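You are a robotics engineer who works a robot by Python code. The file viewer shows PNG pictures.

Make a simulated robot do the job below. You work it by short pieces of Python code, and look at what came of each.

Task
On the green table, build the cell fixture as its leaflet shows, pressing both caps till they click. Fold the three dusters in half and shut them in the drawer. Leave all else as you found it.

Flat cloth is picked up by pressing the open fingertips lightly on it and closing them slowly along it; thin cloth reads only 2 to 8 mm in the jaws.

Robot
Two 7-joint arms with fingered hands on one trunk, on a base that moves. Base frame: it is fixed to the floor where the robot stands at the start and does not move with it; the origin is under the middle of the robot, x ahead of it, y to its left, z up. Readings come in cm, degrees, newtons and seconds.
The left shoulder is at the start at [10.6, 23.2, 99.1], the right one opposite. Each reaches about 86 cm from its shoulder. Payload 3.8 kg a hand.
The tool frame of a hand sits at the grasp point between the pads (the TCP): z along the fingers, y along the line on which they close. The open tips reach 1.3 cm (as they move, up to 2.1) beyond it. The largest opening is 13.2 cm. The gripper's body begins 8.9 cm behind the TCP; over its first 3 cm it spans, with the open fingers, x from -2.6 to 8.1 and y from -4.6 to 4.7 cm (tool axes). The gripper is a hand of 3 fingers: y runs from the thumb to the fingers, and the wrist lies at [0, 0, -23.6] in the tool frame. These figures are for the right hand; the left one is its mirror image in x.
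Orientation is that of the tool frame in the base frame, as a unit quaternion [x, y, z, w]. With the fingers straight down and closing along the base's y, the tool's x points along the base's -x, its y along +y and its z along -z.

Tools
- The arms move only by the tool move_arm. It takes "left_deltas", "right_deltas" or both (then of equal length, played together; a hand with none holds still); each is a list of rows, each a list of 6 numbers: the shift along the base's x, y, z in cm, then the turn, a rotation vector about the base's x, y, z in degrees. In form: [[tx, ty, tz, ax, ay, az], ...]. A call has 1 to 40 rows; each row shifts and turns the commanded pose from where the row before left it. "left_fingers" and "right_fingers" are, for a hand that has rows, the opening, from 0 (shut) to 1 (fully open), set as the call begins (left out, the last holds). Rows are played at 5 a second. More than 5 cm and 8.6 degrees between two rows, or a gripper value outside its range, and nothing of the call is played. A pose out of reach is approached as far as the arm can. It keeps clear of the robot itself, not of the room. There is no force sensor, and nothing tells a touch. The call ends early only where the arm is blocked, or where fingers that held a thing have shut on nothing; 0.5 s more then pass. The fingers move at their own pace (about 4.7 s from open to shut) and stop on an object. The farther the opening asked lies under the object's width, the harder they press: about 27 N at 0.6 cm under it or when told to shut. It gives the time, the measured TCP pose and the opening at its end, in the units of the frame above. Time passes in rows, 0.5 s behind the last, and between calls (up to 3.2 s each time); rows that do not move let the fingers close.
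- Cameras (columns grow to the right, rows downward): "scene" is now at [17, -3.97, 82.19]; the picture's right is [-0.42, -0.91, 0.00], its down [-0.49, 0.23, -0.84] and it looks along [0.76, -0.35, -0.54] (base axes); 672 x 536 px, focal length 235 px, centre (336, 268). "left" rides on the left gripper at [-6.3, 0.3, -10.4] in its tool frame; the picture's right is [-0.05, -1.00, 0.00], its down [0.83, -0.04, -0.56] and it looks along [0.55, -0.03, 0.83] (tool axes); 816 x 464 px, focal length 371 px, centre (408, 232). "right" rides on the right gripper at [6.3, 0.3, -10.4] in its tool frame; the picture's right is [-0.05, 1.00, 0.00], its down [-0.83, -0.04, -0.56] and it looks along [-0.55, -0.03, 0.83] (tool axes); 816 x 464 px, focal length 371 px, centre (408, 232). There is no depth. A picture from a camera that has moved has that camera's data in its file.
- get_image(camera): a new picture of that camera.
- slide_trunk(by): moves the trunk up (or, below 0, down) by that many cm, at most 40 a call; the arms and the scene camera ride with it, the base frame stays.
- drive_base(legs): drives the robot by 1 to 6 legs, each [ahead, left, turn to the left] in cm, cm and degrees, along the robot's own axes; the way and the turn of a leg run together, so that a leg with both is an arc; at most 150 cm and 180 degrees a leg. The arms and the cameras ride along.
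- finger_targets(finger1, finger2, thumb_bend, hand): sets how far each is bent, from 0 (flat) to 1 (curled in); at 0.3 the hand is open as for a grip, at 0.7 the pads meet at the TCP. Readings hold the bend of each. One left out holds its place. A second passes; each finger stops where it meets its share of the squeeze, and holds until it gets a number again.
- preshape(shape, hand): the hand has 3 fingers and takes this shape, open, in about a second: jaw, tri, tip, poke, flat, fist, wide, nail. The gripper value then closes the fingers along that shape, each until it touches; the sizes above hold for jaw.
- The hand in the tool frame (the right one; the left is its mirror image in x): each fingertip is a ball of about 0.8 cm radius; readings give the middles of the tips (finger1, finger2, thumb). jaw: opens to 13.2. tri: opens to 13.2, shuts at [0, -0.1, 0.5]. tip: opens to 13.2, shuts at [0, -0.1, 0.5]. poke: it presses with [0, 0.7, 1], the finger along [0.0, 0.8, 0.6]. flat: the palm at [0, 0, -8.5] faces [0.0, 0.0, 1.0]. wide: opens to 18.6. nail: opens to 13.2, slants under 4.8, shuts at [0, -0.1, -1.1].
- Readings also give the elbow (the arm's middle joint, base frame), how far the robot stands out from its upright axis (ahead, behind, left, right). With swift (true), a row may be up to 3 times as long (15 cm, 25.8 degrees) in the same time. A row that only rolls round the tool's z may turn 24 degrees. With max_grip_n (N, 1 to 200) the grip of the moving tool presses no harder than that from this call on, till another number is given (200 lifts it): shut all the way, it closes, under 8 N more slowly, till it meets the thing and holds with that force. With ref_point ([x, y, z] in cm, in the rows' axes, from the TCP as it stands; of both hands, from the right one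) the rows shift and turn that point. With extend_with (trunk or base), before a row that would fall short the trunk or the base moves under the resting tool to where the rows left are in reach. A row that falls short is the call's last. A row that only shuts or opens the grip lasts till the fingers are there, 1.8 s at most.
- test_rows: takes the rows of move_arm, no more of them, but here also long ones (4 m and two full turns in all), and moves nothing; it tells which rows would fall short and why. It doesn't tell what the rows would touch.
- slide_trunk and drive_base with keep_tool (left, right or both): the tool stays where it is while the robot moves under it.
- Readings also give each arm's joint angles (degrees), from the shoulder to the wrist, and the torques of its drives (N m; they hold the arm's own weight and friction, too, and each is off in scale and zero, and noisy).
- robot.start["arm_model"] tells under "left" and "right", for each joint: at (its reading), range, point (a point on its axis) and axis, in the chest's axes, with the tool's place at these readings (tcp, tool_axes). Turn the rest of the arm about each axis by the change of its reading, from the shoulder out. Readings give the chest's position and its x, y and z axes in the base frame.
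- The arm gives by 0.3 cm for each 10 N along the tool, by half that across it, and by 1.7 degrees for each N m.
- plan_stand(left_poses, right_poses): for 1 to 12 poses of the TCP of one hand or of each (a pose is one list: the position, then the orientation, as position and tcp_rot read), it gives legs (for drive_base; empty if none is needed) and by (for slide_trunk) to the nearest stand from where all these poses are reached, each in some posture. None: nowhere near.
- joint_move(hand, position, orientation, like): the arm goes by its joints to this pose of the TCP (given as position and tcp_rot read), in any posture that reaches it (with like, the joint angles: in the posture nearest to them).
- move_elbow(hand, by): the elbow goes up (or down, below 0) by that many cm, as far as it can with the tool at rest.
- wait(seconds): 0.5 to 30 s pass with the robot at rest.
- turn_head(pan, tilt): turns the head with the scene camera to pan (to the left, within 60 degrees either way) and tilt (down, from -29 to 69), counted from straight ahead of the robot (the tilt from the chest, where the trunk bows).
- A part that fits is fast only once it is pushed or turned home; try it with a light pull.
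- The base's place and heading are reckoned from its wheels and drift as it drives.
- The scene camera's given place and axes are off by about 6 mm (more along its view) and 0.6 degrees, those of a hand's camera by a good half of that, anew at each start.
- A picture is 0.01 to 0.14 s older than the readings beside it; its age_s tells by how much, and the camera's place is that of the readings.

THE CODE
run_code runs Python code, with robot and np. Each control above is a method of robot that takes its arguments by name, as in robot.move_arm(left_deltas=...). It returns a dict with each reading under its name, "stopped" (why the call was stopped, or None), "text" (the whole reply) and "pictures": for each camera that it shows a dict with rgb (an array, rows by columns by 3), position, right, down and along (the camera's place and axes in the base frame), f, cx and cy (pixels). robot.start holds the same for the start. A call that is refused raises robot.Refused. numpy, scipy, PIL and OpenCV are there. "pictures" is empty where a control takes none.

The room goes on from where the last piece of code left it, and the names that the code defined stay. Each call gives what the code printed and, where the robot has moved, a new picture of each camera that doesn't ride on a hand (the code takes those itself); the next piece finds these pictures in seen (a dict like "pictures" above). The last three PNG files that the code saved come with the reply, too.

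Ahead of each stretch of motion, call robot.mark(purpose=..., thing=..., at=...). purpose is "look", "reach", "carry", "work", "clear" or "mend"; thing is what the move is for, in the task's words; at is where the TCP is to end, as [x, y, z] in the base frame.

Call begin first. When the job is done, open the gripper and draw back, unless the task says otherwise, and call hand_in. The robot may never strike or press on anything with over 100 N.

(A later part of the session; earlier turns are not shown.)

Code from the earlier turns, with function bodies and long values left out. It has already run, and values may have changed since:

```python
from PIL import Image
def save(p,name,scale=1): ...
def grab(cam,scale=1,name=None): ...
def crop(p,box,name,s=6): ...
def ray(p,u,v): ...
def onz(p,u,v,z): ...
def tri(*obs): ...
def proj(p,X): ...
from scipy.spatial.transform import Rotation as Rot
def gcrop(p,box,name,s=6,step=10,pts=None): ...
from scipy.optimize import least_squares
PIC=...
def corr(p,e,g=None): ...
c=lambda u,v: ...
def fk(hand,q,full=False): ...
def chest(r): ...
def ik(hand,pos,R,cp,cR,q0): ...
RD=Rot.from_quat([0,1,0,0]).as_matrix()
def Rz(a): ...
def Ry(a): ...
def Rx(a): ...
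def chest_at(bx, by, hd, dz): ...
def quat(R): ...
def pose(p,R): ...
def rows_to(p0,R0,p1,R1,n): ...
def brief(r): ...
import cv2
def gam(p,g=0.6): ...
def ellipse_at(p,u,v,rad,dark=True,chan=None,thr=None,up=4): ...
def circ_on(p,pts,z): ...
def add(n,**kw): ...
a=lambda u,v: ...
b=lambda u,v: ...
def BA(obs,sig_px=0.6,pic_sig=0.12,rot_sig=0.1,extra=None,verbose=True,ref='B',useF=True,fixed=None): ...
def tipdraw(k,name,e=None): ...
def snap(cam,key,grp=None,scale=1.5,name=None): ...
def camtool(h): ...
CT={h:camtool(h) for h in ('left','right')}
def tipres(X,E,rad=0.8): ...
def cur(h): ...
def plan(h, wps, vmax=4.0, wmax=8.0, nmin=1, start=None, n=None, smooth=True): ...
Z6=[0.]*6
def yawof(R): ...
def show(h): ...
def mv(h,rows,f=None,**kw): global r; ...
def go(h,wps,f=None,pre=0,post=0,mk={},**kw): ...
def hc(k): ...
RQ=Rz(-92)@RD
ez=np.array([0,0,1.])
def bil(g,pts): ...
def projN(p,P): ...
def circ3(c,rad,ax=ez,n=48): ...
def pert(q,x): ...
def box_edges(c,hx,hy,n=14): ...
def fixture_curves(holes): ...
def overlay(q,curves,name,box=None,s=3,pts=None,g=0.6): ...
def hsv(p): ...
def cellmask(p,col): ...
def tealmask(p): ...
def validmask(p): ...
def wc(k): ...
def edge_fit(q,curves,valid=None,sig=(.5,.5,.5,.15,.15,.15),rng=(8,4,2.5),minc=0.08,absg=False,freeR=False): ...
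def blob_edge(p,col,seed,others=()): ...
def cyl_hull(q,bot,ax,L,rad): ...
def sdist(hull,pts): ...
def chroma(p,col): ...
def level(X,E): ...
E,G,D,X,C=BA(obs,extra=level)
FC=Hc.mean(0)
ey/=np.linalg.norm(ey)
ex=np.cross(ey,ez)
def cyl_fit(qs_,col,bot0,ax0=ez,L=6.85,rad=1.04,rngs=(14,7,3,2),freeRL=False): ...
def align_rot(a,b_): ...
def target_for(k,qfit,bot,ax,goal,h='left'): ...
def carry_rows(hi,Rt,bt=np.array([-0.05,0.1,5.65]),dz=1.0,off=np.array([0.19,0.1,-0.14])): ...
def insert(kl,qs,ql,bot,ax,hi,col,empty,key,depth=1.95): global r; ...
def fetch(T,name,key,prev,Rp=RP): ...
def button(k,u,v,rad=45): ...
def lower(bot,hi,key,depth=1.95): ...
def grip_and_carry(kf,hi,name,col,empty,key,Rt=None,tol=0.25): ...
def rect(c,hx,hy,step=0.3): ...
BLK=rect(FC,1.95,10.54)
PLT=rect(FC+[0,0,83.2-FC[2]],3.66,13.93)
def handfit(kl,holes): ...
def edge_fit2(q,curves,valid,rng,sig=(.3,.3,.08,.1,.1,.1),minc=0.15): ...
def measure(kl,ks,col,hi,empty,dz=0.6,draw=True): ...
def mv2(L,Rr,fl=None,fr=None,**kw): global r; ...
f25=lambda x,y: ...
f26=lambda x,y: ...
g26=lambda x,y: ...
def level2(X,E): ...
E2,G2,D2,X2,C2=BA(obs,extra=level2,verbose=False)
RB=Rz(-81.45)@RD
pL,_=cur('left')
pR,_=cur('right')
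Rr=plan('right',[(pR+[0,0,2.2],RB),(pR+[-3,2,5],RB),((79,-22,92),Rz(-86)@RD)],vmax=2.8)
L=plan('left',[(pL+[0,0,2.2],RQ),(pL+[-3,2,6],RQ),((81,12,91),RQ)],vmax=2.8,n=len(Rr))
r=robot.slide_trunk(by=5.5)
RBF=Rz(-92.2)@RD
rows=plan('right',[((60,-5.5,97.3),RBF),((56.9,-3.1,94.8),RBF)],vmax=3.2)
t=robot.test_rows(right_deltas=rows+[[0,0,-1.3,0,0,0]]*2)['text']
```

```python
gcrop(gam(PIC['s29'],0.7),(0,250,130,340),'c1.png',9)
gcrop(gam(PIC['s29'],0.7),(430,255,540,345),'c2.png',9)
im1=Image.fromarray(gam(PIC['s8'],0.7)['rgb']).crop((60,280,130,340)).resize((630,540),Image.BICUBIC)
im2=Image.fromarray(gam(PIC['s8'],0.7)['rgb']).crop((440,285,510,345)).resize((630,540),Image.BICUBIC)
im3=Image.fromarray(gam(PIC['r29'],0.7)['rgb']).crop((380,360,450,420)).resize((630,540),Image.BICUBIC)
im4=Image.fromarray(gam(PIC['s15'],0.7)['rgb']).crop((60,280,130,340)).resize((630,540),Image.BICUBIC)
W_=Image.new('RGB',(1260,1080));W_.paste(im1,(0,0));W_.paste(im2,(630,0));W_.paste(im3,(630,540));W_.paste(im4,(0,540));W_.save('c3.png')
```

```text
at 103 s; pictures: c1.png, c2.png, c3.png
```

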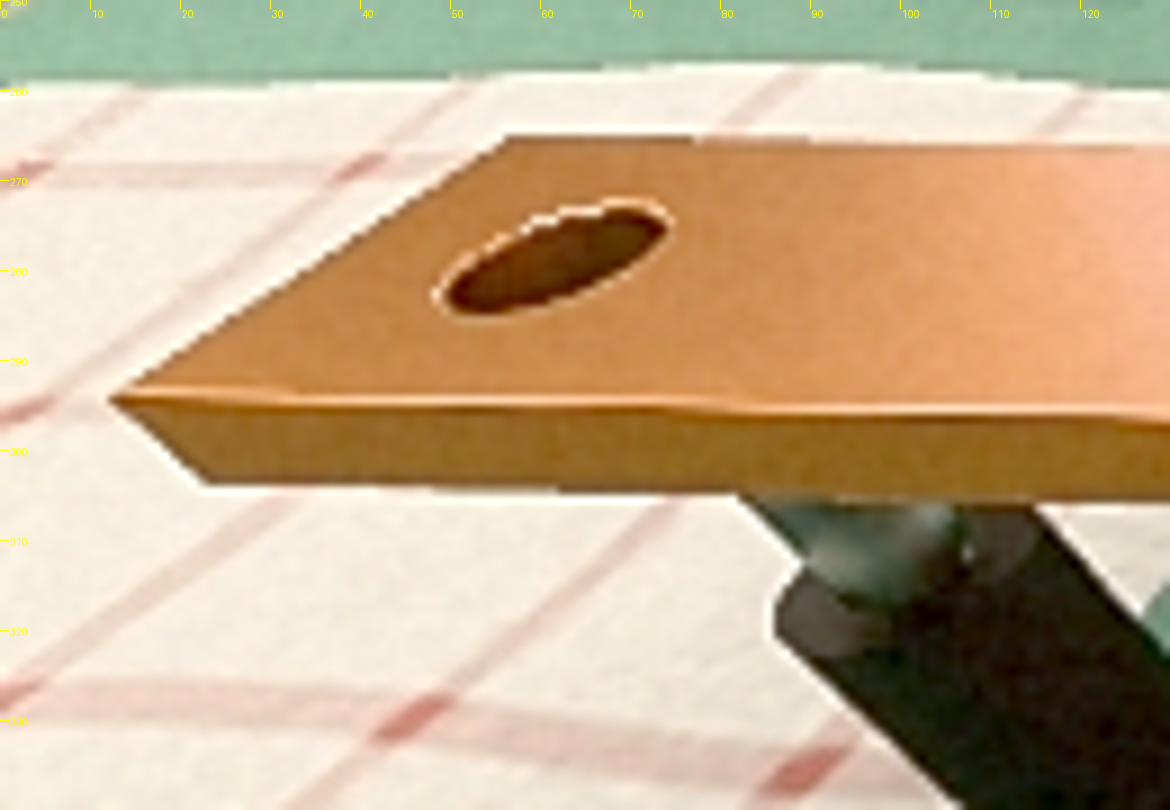

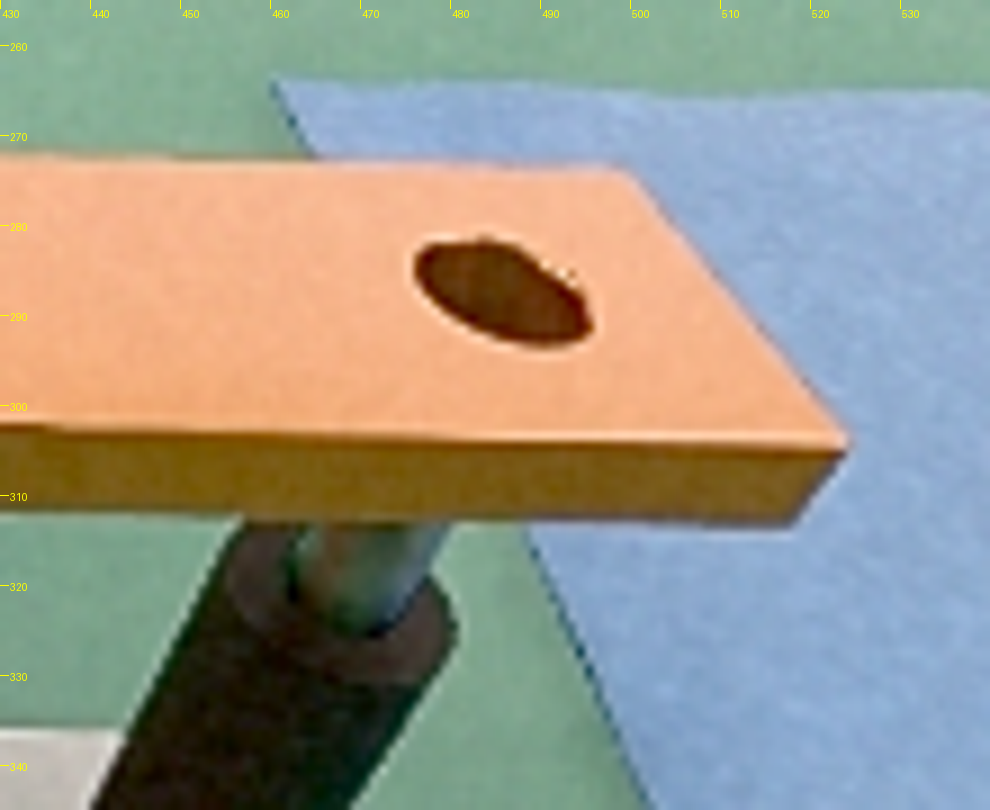

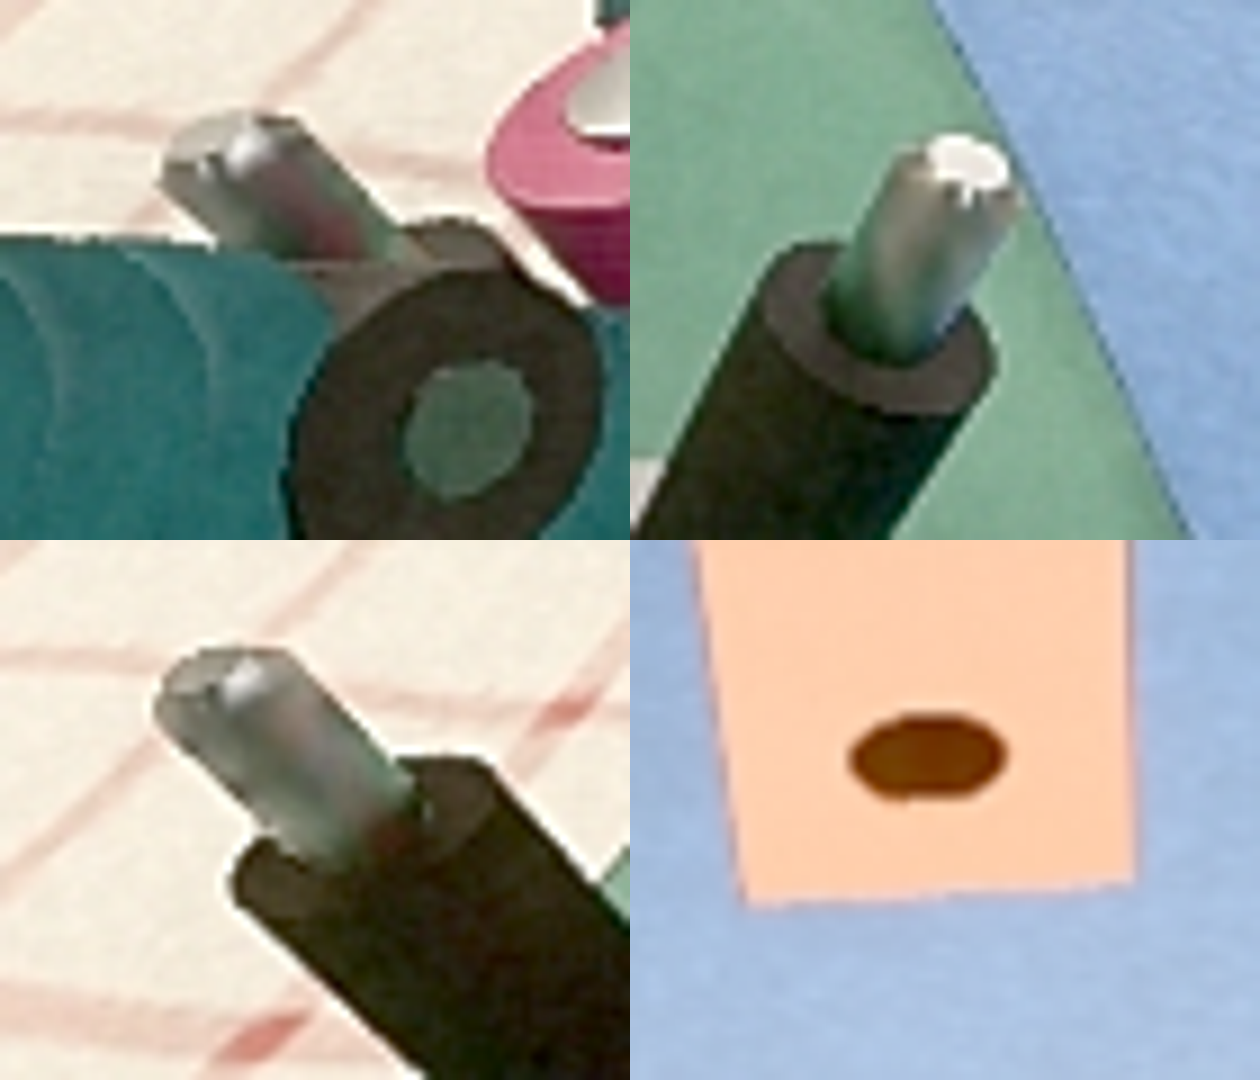

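```python
def scenefit(k,empty=()):
    p=PIC[k];h=hsv(p)
    m=cellmask(p,'pink')|cellmask(p,'yellow')|((h[...,0]>84)&(h[...,0]<105)&(h[...,1]>110)&(p['rgb'].max(2)>35))|((h[...,0]<20)&(h[...,1]>110)&(h[...,2]>60))
    m=cv2.morphologyEx(m.astype(np.uint8),cv2.MORPH_OPEN,np.ones((3,3),np.uint8));val=1.-cv2.dilate(m,np.ones((3,3),np.uint8)).astype(np.float32)
    BB=rect(FC+[0,0,83.2-FC[2]],1.95,10.54);BB=BB[(BB-FC)@ex<-1.9]
    q,x,T,e=edge_fit2(wc(k),[BLK,PLT,BB]+fixture_curves(empty),val,(3,2),sig=(.1,.1,.1,.05,.05,.05),minc=.1)
    print(k,x,len(T),round(e,2));return q
q8=scenefit('s8');q15=scenefit('s15');q29=scenefit('s29')
PINR=onz(q8,477.6,303.0,91.96);PINL=onz(q15,83,294.9,91.96)
print(PINR,onz(q8,467.6,321.4,90.3),PINL,onz(q15,100.2,313.3,90.3),np.linalg.norm(PINR-PINL),'model',FC+12.2*ey,FC-12.2*ey)
E['right']=E2['right'].copy();D['armoff']['right']=D2['armoff']['right']+[0,0.05,0]
def barfit(qs,qr,so,ro,S):
    def pts(x):
        R=Rot.from_rotvec(np.radians(x[3:6])).as_matrix();hw,hl,th=x[6:9]
        f=lambda a_,b_,c_=0:x[:3]+R@(a_*ex+b_*ey+c_*ez)
        return dict(hL=f(0,S/2),hR=f(0,-S/2),FL=f(hw,hl),NL=f(-hw,hl),FR=f(hw,-hl),NR=f(-hw,-hl),NLb=f(-hw,hl,-th),NRb=f(-hw,-hl,-th))
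    def f(x):
        P=pts(x);out=[]
        for n,uv in so.items(): out+=list(proj(qs,P[n])-uv)
        q=pert(qr,np.r_[x[9:12],0,0,0])
        for n,uv in ro.items(): out+=list(proj(q,P[n])-uv)
        return np.r_[np.array(out)/0.5,x[9:12]/0.12,x[3:5]/0.5]
    s=least_squares(f,np.r_[FC[:2],93.5,0,0,0,1.29,13.75,.6,0,0,0]);print(s.x,np.abs(s.fun).max());return pts(s.x),s.x
so=dict(hL=(61.9,279),hR=(486,287.6),FL=(56.3,265),NL=(12,294.3),NLb=(22.6,303.7),FR=(499.8,273.9),NR=(524.4,304),NRb=(518.2,313.6))
ro=dict(hR=(413.1,384),NR=(392.8,400.8),FR=(436.3,398.1))
P,xb=barfit(q29,wc('r29'),so,ro,np.linalg.norm(PINR-PINL))
print(P['hL']-PINL,P['hR']-PINR)
hr=ellipse_at(PIC['s29'],486,287.6,14);print(circ_on(q29,hr,P['hR'][2]))
overlay(q29,[BLK,PLT,circ3(PINL,.4),circ3(PINR,.4),circ3(PINL-[0,0,1.66],.75),circ3(PINR-[0,0,1.66],.75)],'c1.png',(0,240,540,440),2.5)
```

```text
s8 [ 0.02  0.01 -0.06  0.01  0.02  0.02] 347 0.23
s15 [ 0.03  0.02 -0.08  0.02  0.02  0.01] 330 0.18
s29 [ 0.01  0.02 -0.08  0.01  0.02  0.02] 289 0.28
[ 56.38 -15.1   91.96] [ 56.27 -15.04  90.3 ] [57.22  9.34 91.96] [57.12  9.25 90.3 ] 24.45601701482827 model [57.16  9.31 85.26] [ 56.25 -15.08  85.26]
[56.72 -2.82 93.39  0.58  0.6   0.6   1.27 13.72  0.71  0.11 -0.02 -0.04] 1.2080042609863701
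[-0.17  0.07  1.55] [0.02 0.06 1.31]
(array([ 56.4 , -15.06,   0.48]), np.float64(0.016197709577218))
at 103 s; pictures: c1.png
```

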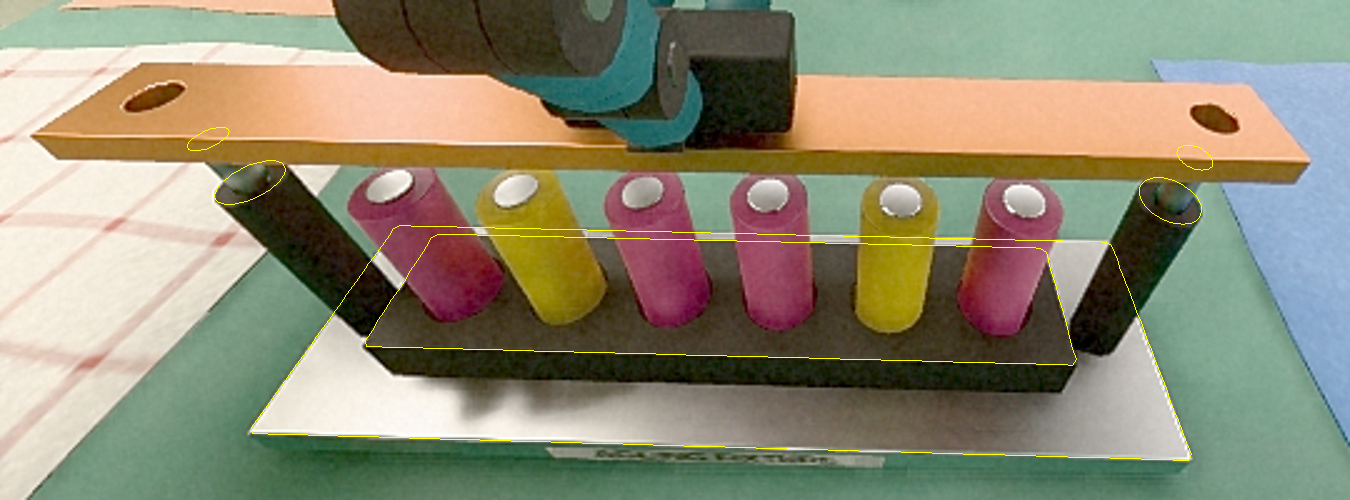

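```python
mv('right',[[0.0,-0.04,-0.1,-0.45,-0.4,-0.59],[0,0,-0.2,0,0,0],[0,0,-0.2,0,0,0],[0,0,-0.25,0,0,0],[0,0,-0.3,0,0,0],[0,0,-0.3,0,0,0]])
snap('right','r30');snap('scene','s30',scale=0)
gcrop(gam(PIC['s30'],0.7),(0,240,540,440),'c1.png',2.5,step=20)
```

```text
right t 104.7 stop None [56.77 -3.1  93.65] yaw -92.8 zaxis [ 0. -0. -1.] w 1.48 q [93.2, 26.9, -68.9, 120.2, 85.9, -95.8, 113.6]
at 105 s; pictures: scene, right.png, c1.png
```

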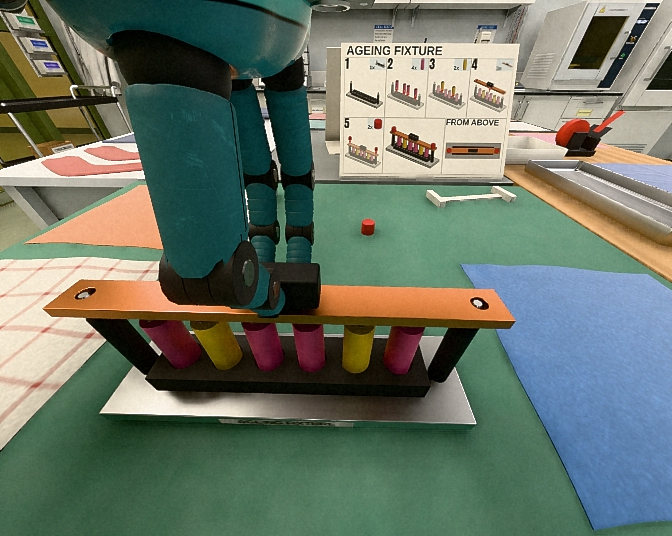

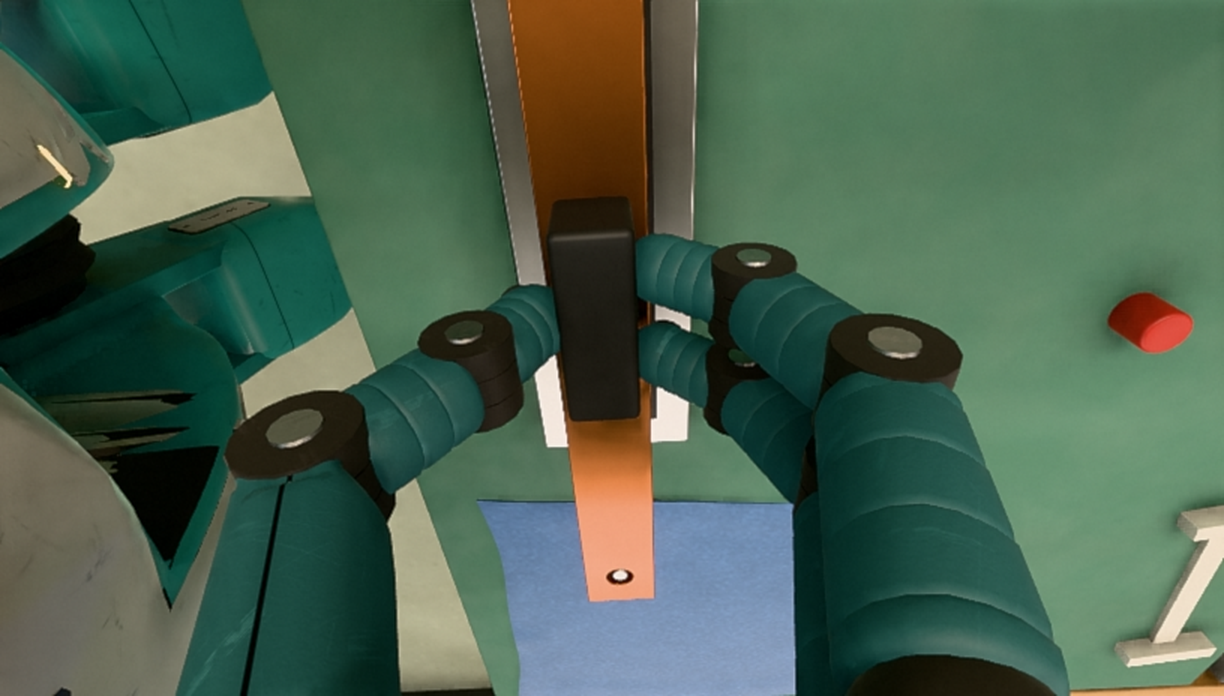

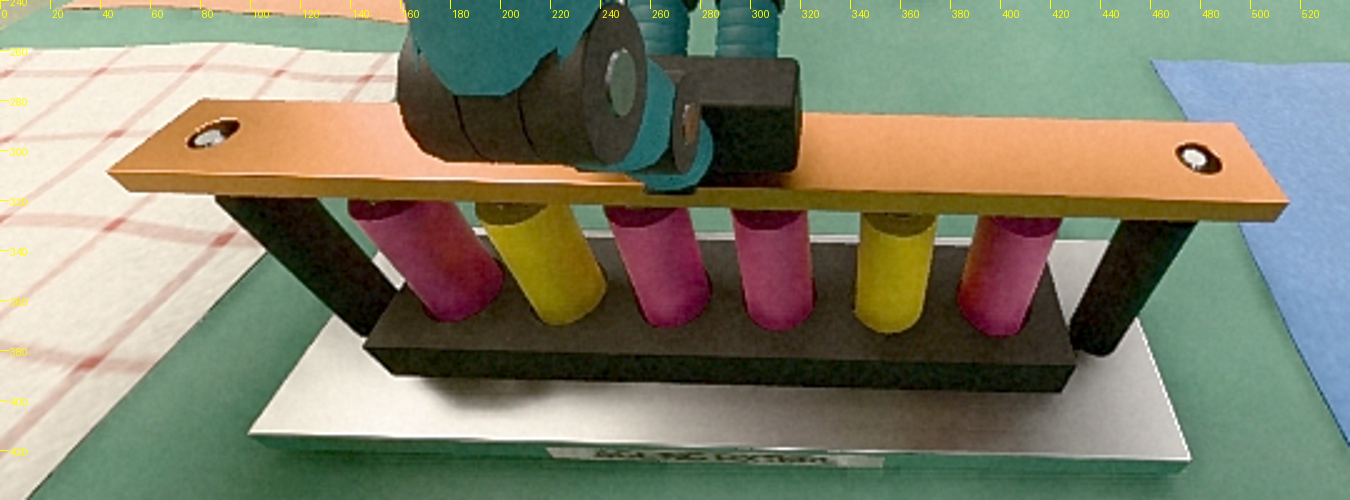

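```python
print(onz(hc('r30'),*a(1166,327),83.52))
mv('right',[[0,0,-0.35,0,0,0],[0,0,-0.4,0,0,0],[0,0,-0.25,0,0,0]])
p,R=cur('right')
robot.mark(purpose="clear", thing="top bar of the cell fixture", at=list(map(float,p+[0,0,4])))
mv('right',[Z6]*2,f=0.3)
robot.mark(purpose="reach", thing="near red cap", at=[81.5,-12.5,83.35])
rows=plan('right',[(p+[0.2,0,3.5],R),(p+[6,-2,5],R),((78,-11.5,91.5),RQ),((81.5,-12.5,87.5),RQ)],vmax=3.2)
t=robot.test_rows(right_deltas=rows)['text'];print(t);assert t.startswith('every')
mv('right',rows);snap('right','r31');snap('scene','s31',scale=2)
```

```text
[ 81.22 -11.93  83.52]
right t 105.6 stop None [56.76 -3.09 92.66] yaw -92.8 zaxis [ 0.01 -0.   -1.  ] w 1.52 q [92.3, 26.7, -70.0, 120.1, 84.5, -95.2, 113.4]
right t 106.9 stop None [56.77 -3.09 92.65] yaw -92.8 zaxis [ 0. -0. -1.] w 3.9 q [92.3, 26.8, -70.0, 120.1, 84.5, -95.2, 113.4]
every row is in reach
right fingertips at the last pose, as now bent (base frame): [[84.2, -11.4, 87.0], [84.1, -13.8, 87.0], [78.7, -12.4, 87.1]]
right t 109.7 stop None [ 81.47 -12.54  87.47] yaw -91.8 zaxis [-0.   -0.01 -1.  ] w 3.9 q [87.7, 33.4, -69.2, 75.5, 81.1, -88.5, 60.3]
at 110 s; pictures: scene, right.png, scene.png
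```

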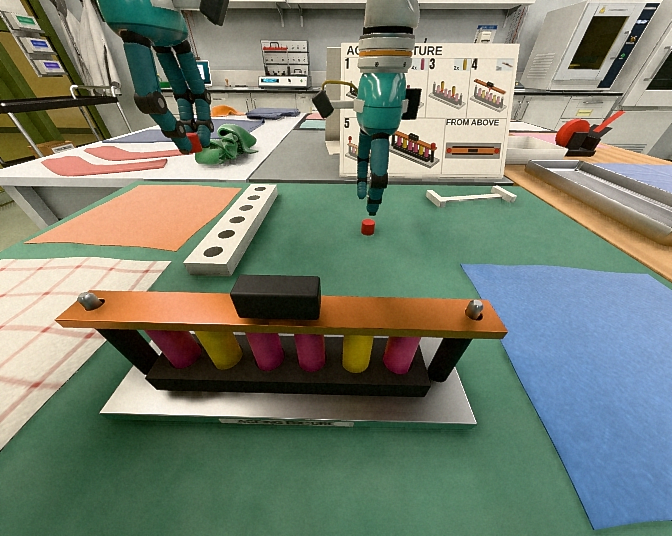

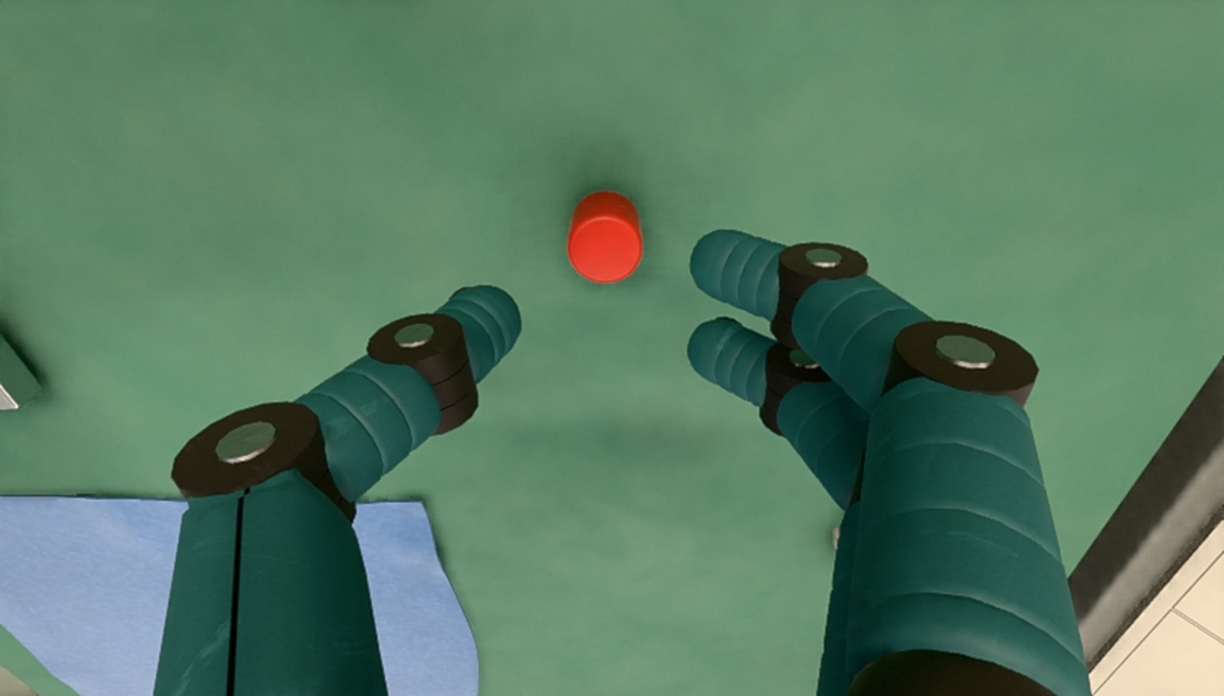

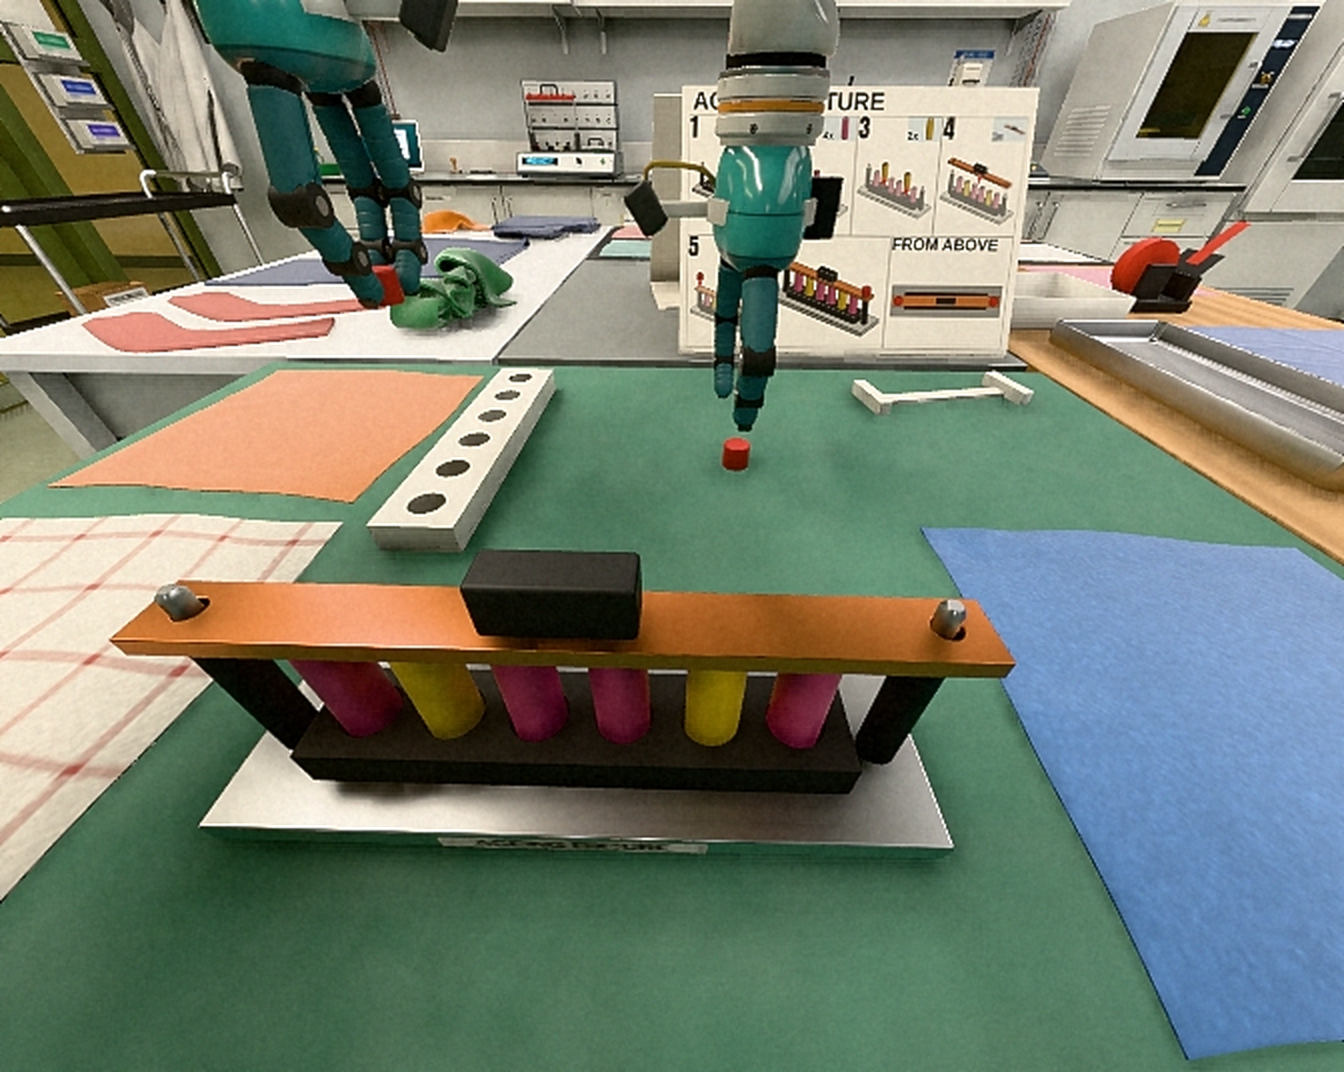

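```python
def cellmask(p,col):
    h=hsv(p)
    if col=='pink': m=(h[...,0]>155)&(h[...,1]>70)&(h[...,2]>45)
    elif col=='yellow': m=(h[...,0]>15)&(h[...,0]<32)&(h[...,1]>120)&(h[...,2]>45)
    else:
        g=p['rgb'].astype(np.float32);m=((h[...,0]<9)|(h[...,0]>172))&(h[...,1]>110)&(h[...,2]>45)
    return m
for k,g0 in (('l26',[95.33,0.56,82.1]),('l27',[95.33,0.56,82.1]),('r31',[81.6,-12.5,81.8])):
    q=hc(k);cb,ca,cL,cr,TT,e_=cyl_fit([q],'red',np.array(g0),L=1.75,rad=1.1,rngs=(7,4,3,2));print(k,cb,ca,cb+ca*cL,e_,len(TT[0]))
print(tri((hc('l26'),*a(601,243)),(hc('l27'),*a(586,340))), onz(hc('r31'),*a(605,248),83.5))
q31=scenefit('s31')
print('bar top holes',onz(q31,186/2,608/2,91.0),onz(q31,948/2,627/2,91.0))
qT=corr(CT['left'],E['left']);qT['rgb']=PIC['l28']['rgb']
cb,ca,cL,cr,TT,e_=cyl_fit([qT],'red',np.array([0,0.2,-0.15]),L=1.75,rad=1.1,rngs=(7,4,3,2));print('in tool',cb,ca,cb+ca*cL,e_,len(TT[0]))
overlay(qT,[cyl_hull(qT,cb,ca,cL,cr)],'c1.png',(330,150,460,280),6,TT[0])
```

```text
l26 [95.32  0.59 81.84] [0.01 0.09 1.  ] [95.33  0.75 83.59] 0.23417453293212284 74
l27 [95.35  0.73 81.66] [-0.   -0.02  1.  ] [95.35  0.69 83.71] 0.22680389499930365 95
r31 [ 81.53 -12.56  81.26] [-0.01 -0.06  1.  ] [ 81.52 -12.66  83.01] 0.20722729420706976 72
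(array([95.32,  0.46, 84.02]), array([0.01, 0.01])) [ 81.55 -12.35  83.5 ]
s31 [ 0.03  0.02 -0.08 -0.    0.02  0.02] 273 0.25
bar top holes [57.34  9.46 91.  ] [ 56.33 -15.2   91.  ]
in tool [ 0.15  0.37 -0.14] [-0.02 -0.06  1.  ] [0.11 0.26 1.78] 0.18818157152136195 53
at 110 s; pictures: c1.png
```

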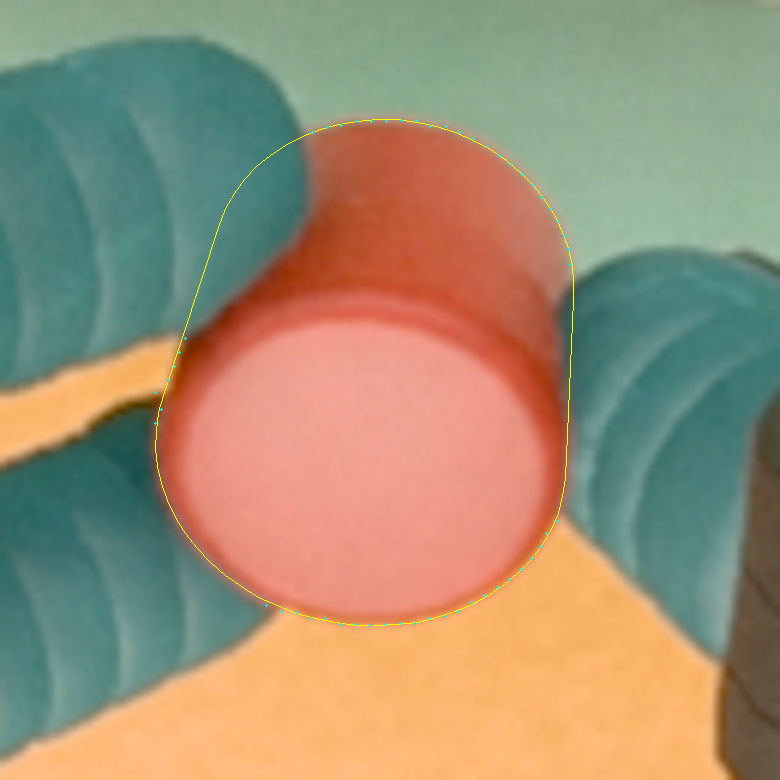

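```python
robot.mark(purpose="carry", thing="first red cap onto the right pin", at=[55.9,-15.2,92.8])
L=plan('left',[((66,3,97.5),RQ),((57,-13.5,97),RQ),((55.9,-15.2,94.4),RQ)],vmax=3.4)
Rr=plan('right',[((81.4,-12.4,83.35),RQ)],vmax=1.5)
mv2(L,Rr)
snap('left','l32');snap('right','r32');snap('scene','s32',scale=2)
```

```text
left t 112.7 stop None [ 55.83 -15.24  94.33] yaw -92.4 zaxis [-0.  0. -1.] w 1.13 q [96.9, 17.2, -68.9, 110.8, -93.5, 95.8, -69.4]
right t 112.7 stop None [ 81.45 -12.34  83.43] yaw -91.9 zaxis [ 0.01  0.01 -1.  ] w 3.9 q [84.2, 31.9, -70.3, 74.0, 78.0, -84.4, 60.0]
at 113 s; pictures: scene, left.png, right.png, scene.png
```

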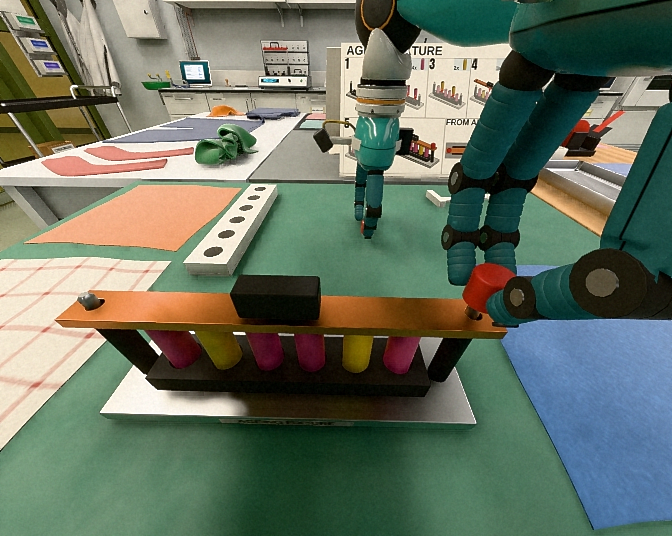

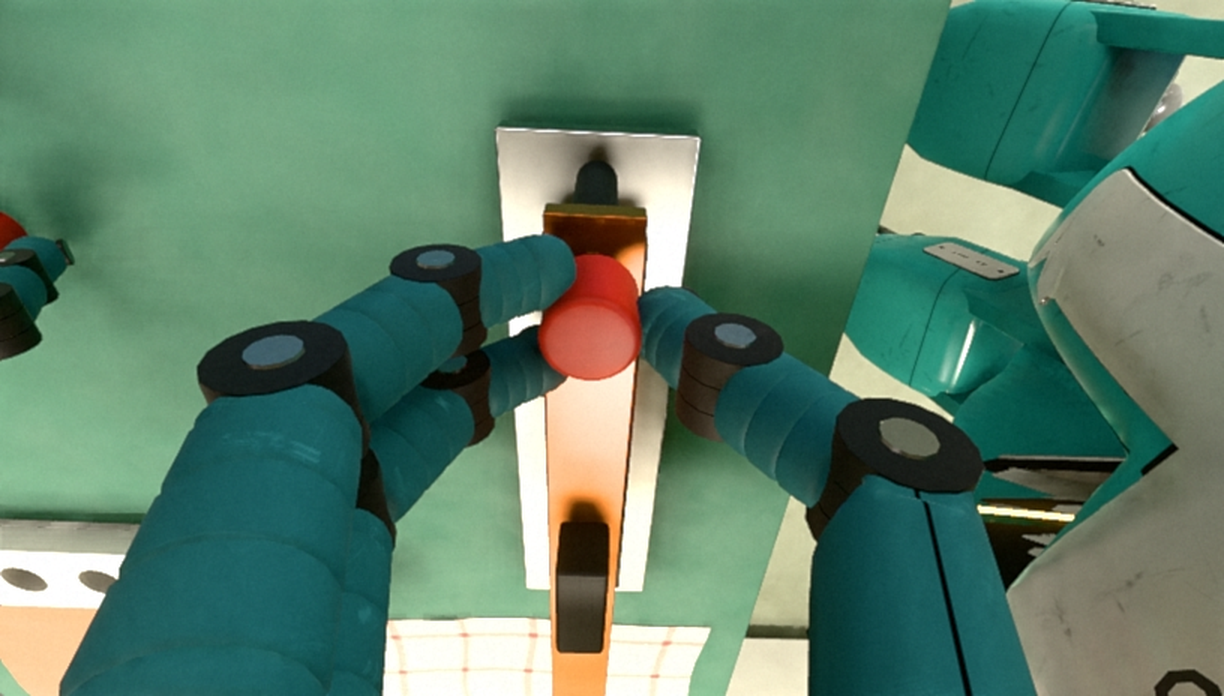

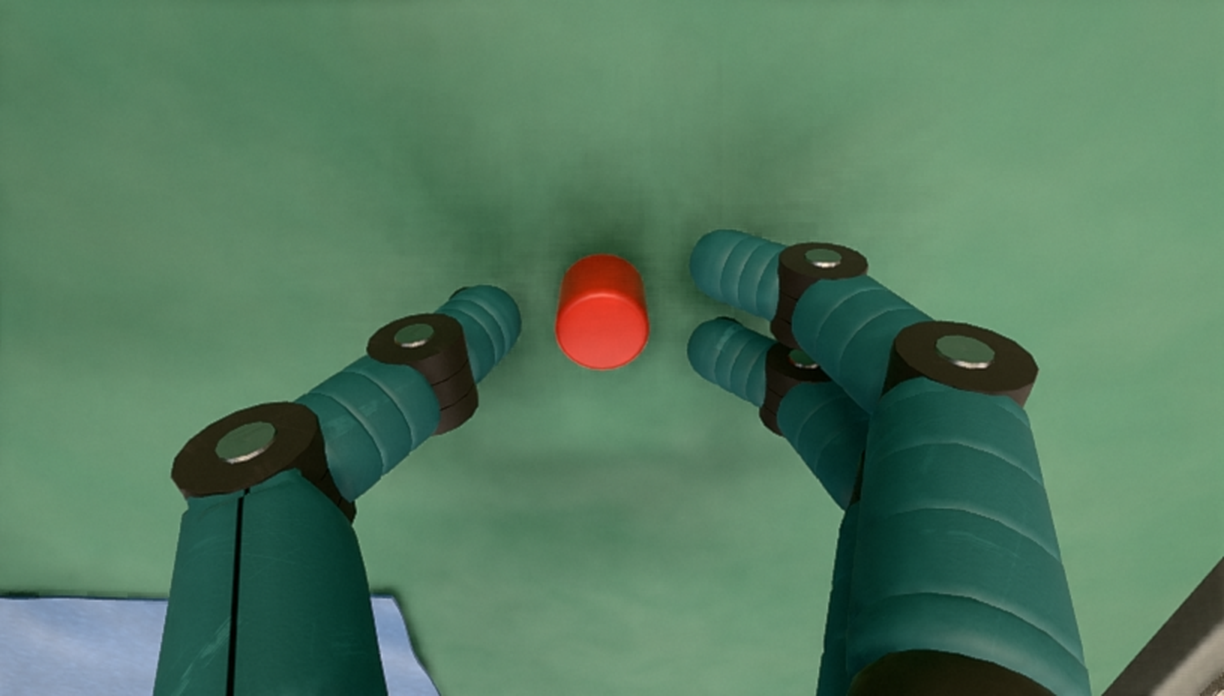

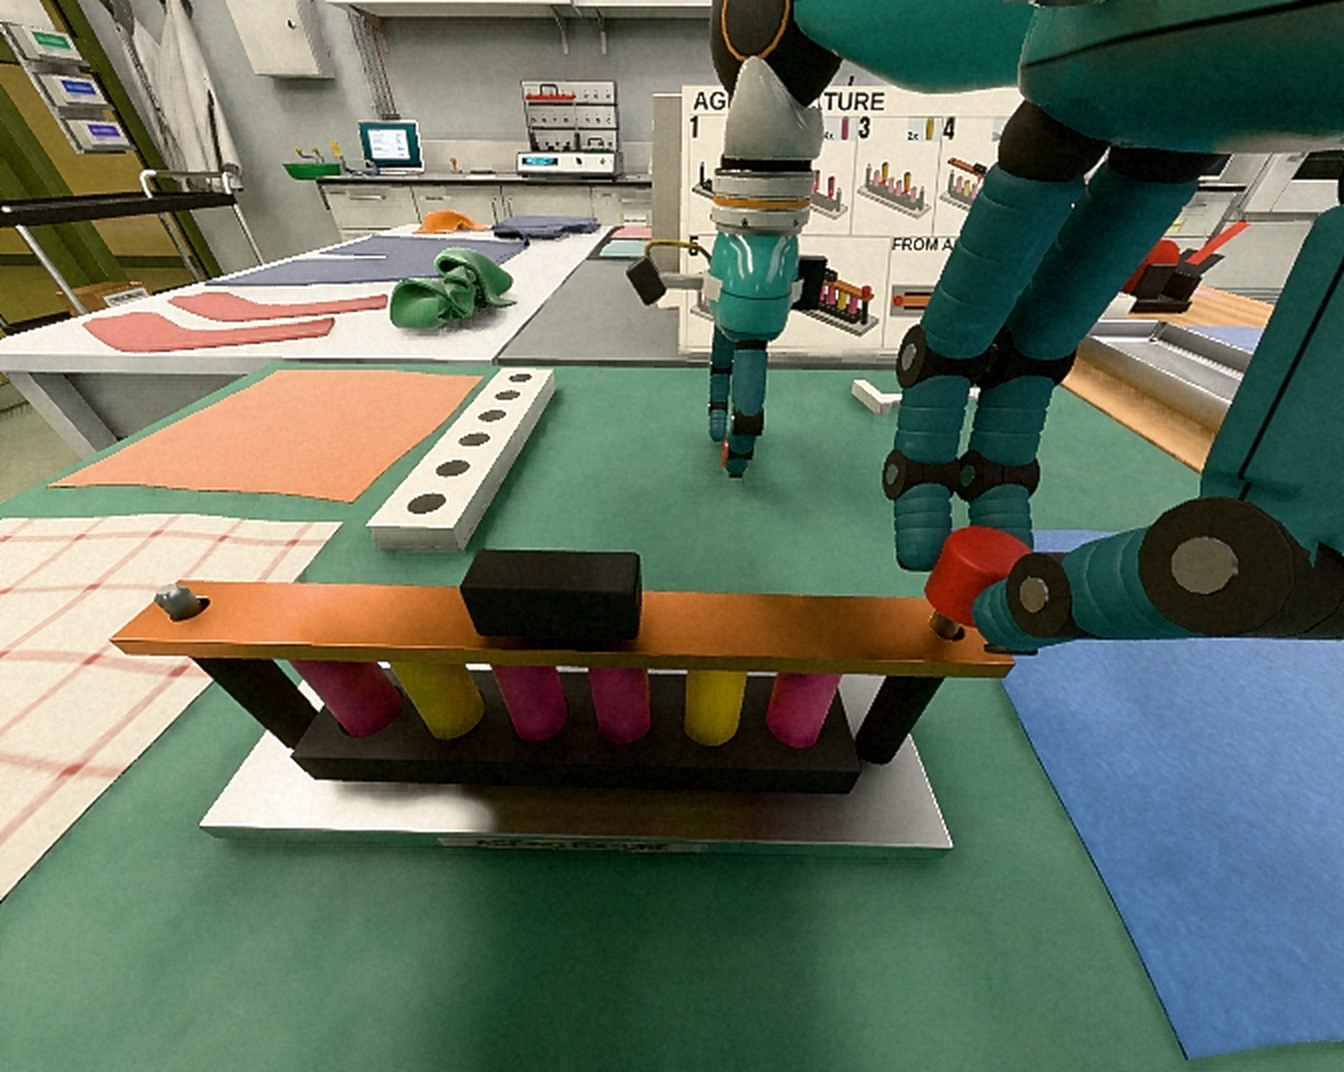

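```python
PIN=[FC+12.2*ey,FC-12.2*ey]
for P_ in PIN: P_[2]=92.05
# bar pose from the scene picture s31
so31=dict(NL=b(110,640),NR=b(1016,662),FR=b(977,601),FL=b(182,580))
for z in (91.0,91.1,91.2): print(z,{n:(np.round([(onz(q31,*uv,z)-FC)@ex,(onz(q31,*uv,z)-FC)@ey],2)).tolist() for n,uv in so31.items()})
ZB=91.08
BAR=rect(np.r_[FC[:2],ZB],1.27,13.72)
def handfit2(k,off=np.zeros(3)):
    p=PIC[k];h=hsv(p);m=cellmask(p,'red')&(h[...,1]>150)&((h[...,0]<4)|(h[...,0]>172))|((h[...,0]>84)&(h[...,0]<105)&(h[...,1]>110)&(p['rgb'].max(2)>35))
    m=cv2.morphologyEx(m.astype(np.uint8),cv2.MORPH_OPEN,np.ones((3,3),np.uint8));val=1.-cv2.dilate(m,np.ones((3,3),np.uint8)).astype(np.float32)
    q,x,T,e=edge_fit2(pert(wc(k),np.r_[off,0,0,0]),[PLT,BAR],val,(5,3,2),sig=(.3,.3,.08,.1,.1,.1),minc=0.12);print(k,x,len(T),round(e,2));return q,T
ql,Tl=handfit2('l32',np.array([-.04,.08,-.1]));qs=scenefit('s32')
cb,ca,cL,cr,TT,e_=cyl_fit([qs,ql],'red',PIN[1]+[0,0,0.5],L=1.85,rad=1.07,rngs=(7,4,3,2),freeRL=True)
print('cap bottom - pin top',cb-PIN[1],np.degrees(ca[:2]),cL,cr,e_,'mid',cb+ca*cL/2-PIN[1])
overlay(qs,[cyl_hull(qs,cb,ca,cL,cr),BAR,circ3(PIN[1],.25)],'c1.png',(440,245,540,345),7,TT[0])
overlay(ql,[cyl_hull(ql,cb,ca,cL,cr),BAR,PLT,circ3(PIN[1],.4)],'c2.png',(310,70,490,300),4.5,np.vstack([TT[1],Tl]))
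```

```text
91.0 {'NL': [-1.15, 13.62], 'NR': [-1.2, -13.78], 'FR': [1.23, -13.77], 'FL': [1.43, 13.54]}
91.1 {'NL': [-1.23, 13.47], 'NR': [-1.27, -13.69], 'FR': [1.13, -13.68], 'FL': [1.33, 13.4]}
91.2 {'NL': [-1.3, 13.32], 'NR': [-1.34, -13.61], 'FR': [1.04, -13.6], 'FL': [1.24, 13.25]}
l32 [ 0.05 -0.04 -0.26  0.41  0.01  0.07] 293 0.26
s32 [ 0.    0.02 -0.06 -0.01  0.01  0.05] 234 0.29
cap bottom - pin top [-0.05 -0.06  0.31] [-0.54 -0.6 ] 1.822604150138404 1.0838432931271675 0.29083349320827767 mid [-0.06 -0.07  1.22]
at 113 s; pictures: c1.png, c2.png
```

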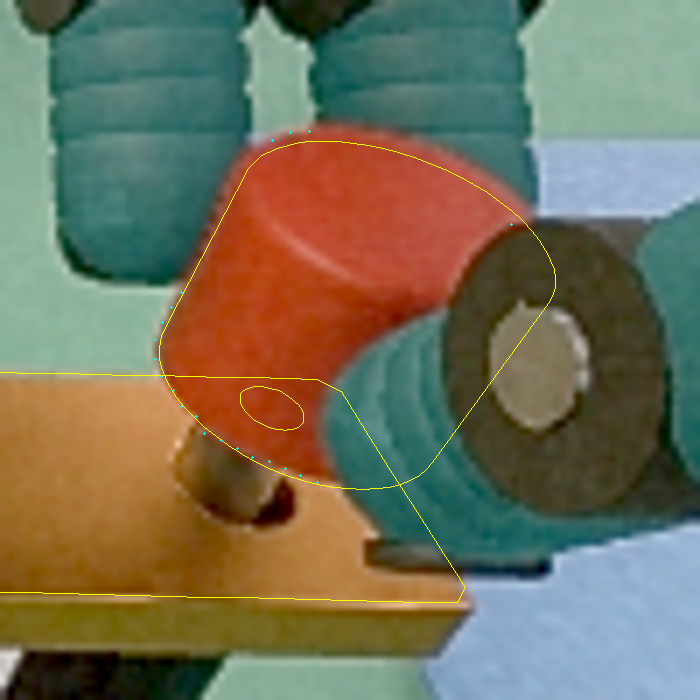

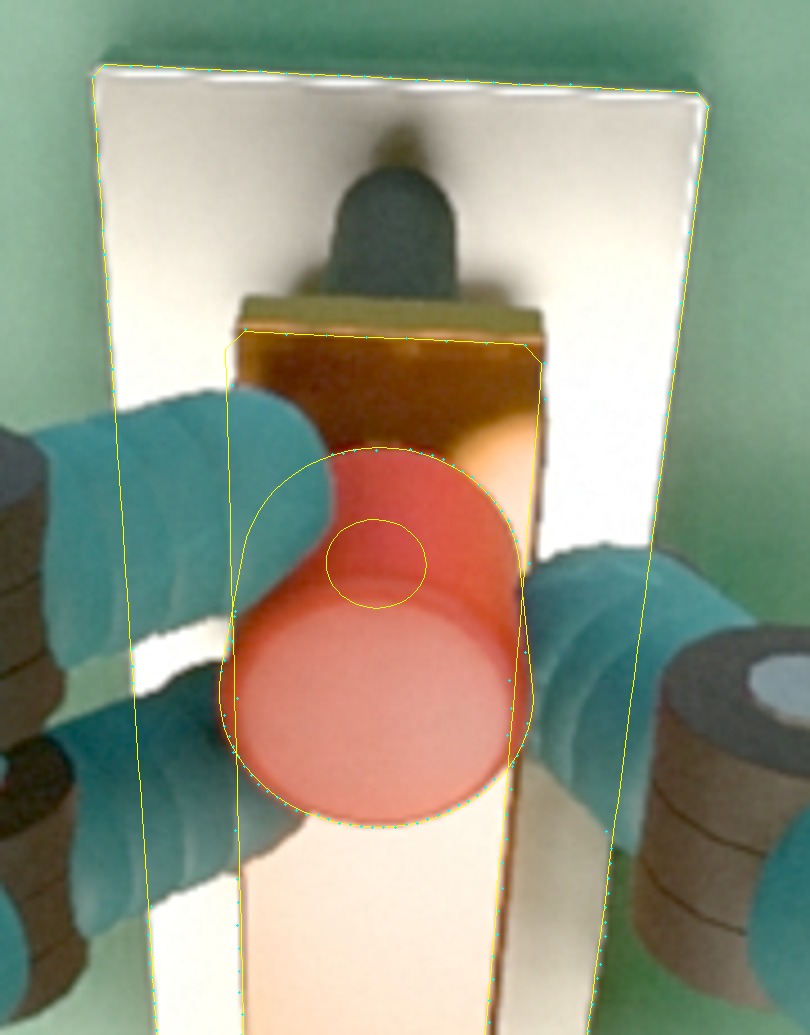

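```python
robot.mark(purpose="work", thing="first red cap, press onto the right pin", at=[55.9,-15.15,92.5])
L=[[0.0,0.08,-0.05,0,0,0],[0,0,-0.15,0,0,0],[0,0,-0.2,0,0,0],[0,0,-0.2,0,0,0],[0,0,-0.2,0,0,0],[0,0,-0.2,0,0,0]]
mv2(L,[Z6]*6,fr=0,max_grip_n=16);print(r['left_fingertips'],r['right_fingertips'],r['left_joint torques'])
snap('left','l33');snap('right','r33',scale=0);snap('scene','s33',scale=0)
def pair(keys,box,name,s=6):
    ims=[Image.fromarray(gam(PIC[k],0.7)['rgb']).crop(box) for k in keys];w,h=ims[0].size
    W_=Image.new('RGB',(int(w*s)*len(ims),int(h*s)))
    for i,im in enumerate(ims): W_.paste(im.resize((int(w*s),int(h*s)),Image.BICUBIC),(i*int(w*s),0))
    W_.save(name)
pair(['s32','s33'],(440,245,540,345),'c1.png');pair(['l32','l33'],(330,110,460,280),'c2.png',5)
```

```text
left t 115.6 stop None [ 55.89 -15.18  93.36] yaw -92.4 zaxis [-0. -0. -1.] w 1.13 q [96.1, 17.2, -70.0, 110.9, -94.8, 95.0, -69.5]
right t 115.6 stop None [ 81.46 -12.34  83.41] yaw -91.9 zaxis [ 0.01  0.01 -1.  ] w 1.21 q [84.2, 31.9, -70.3, 74.0, 78.0, -84.4, 60.0]
[[-1.31, 1.37, 0.49], [1.2, 1.41, 0.58], [0.0, -1.39, 0.4]] [[1.26, 0.92, 0.35], [-1.11, 1.55, 0.48], [0.05, -1.41, 0.38]] [9.13, 1.45, 5.22, 0.64, 0.13, 0.05, -0.03]
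at 116 s; pictures: scene, left.png, c1.png, c2.png
```

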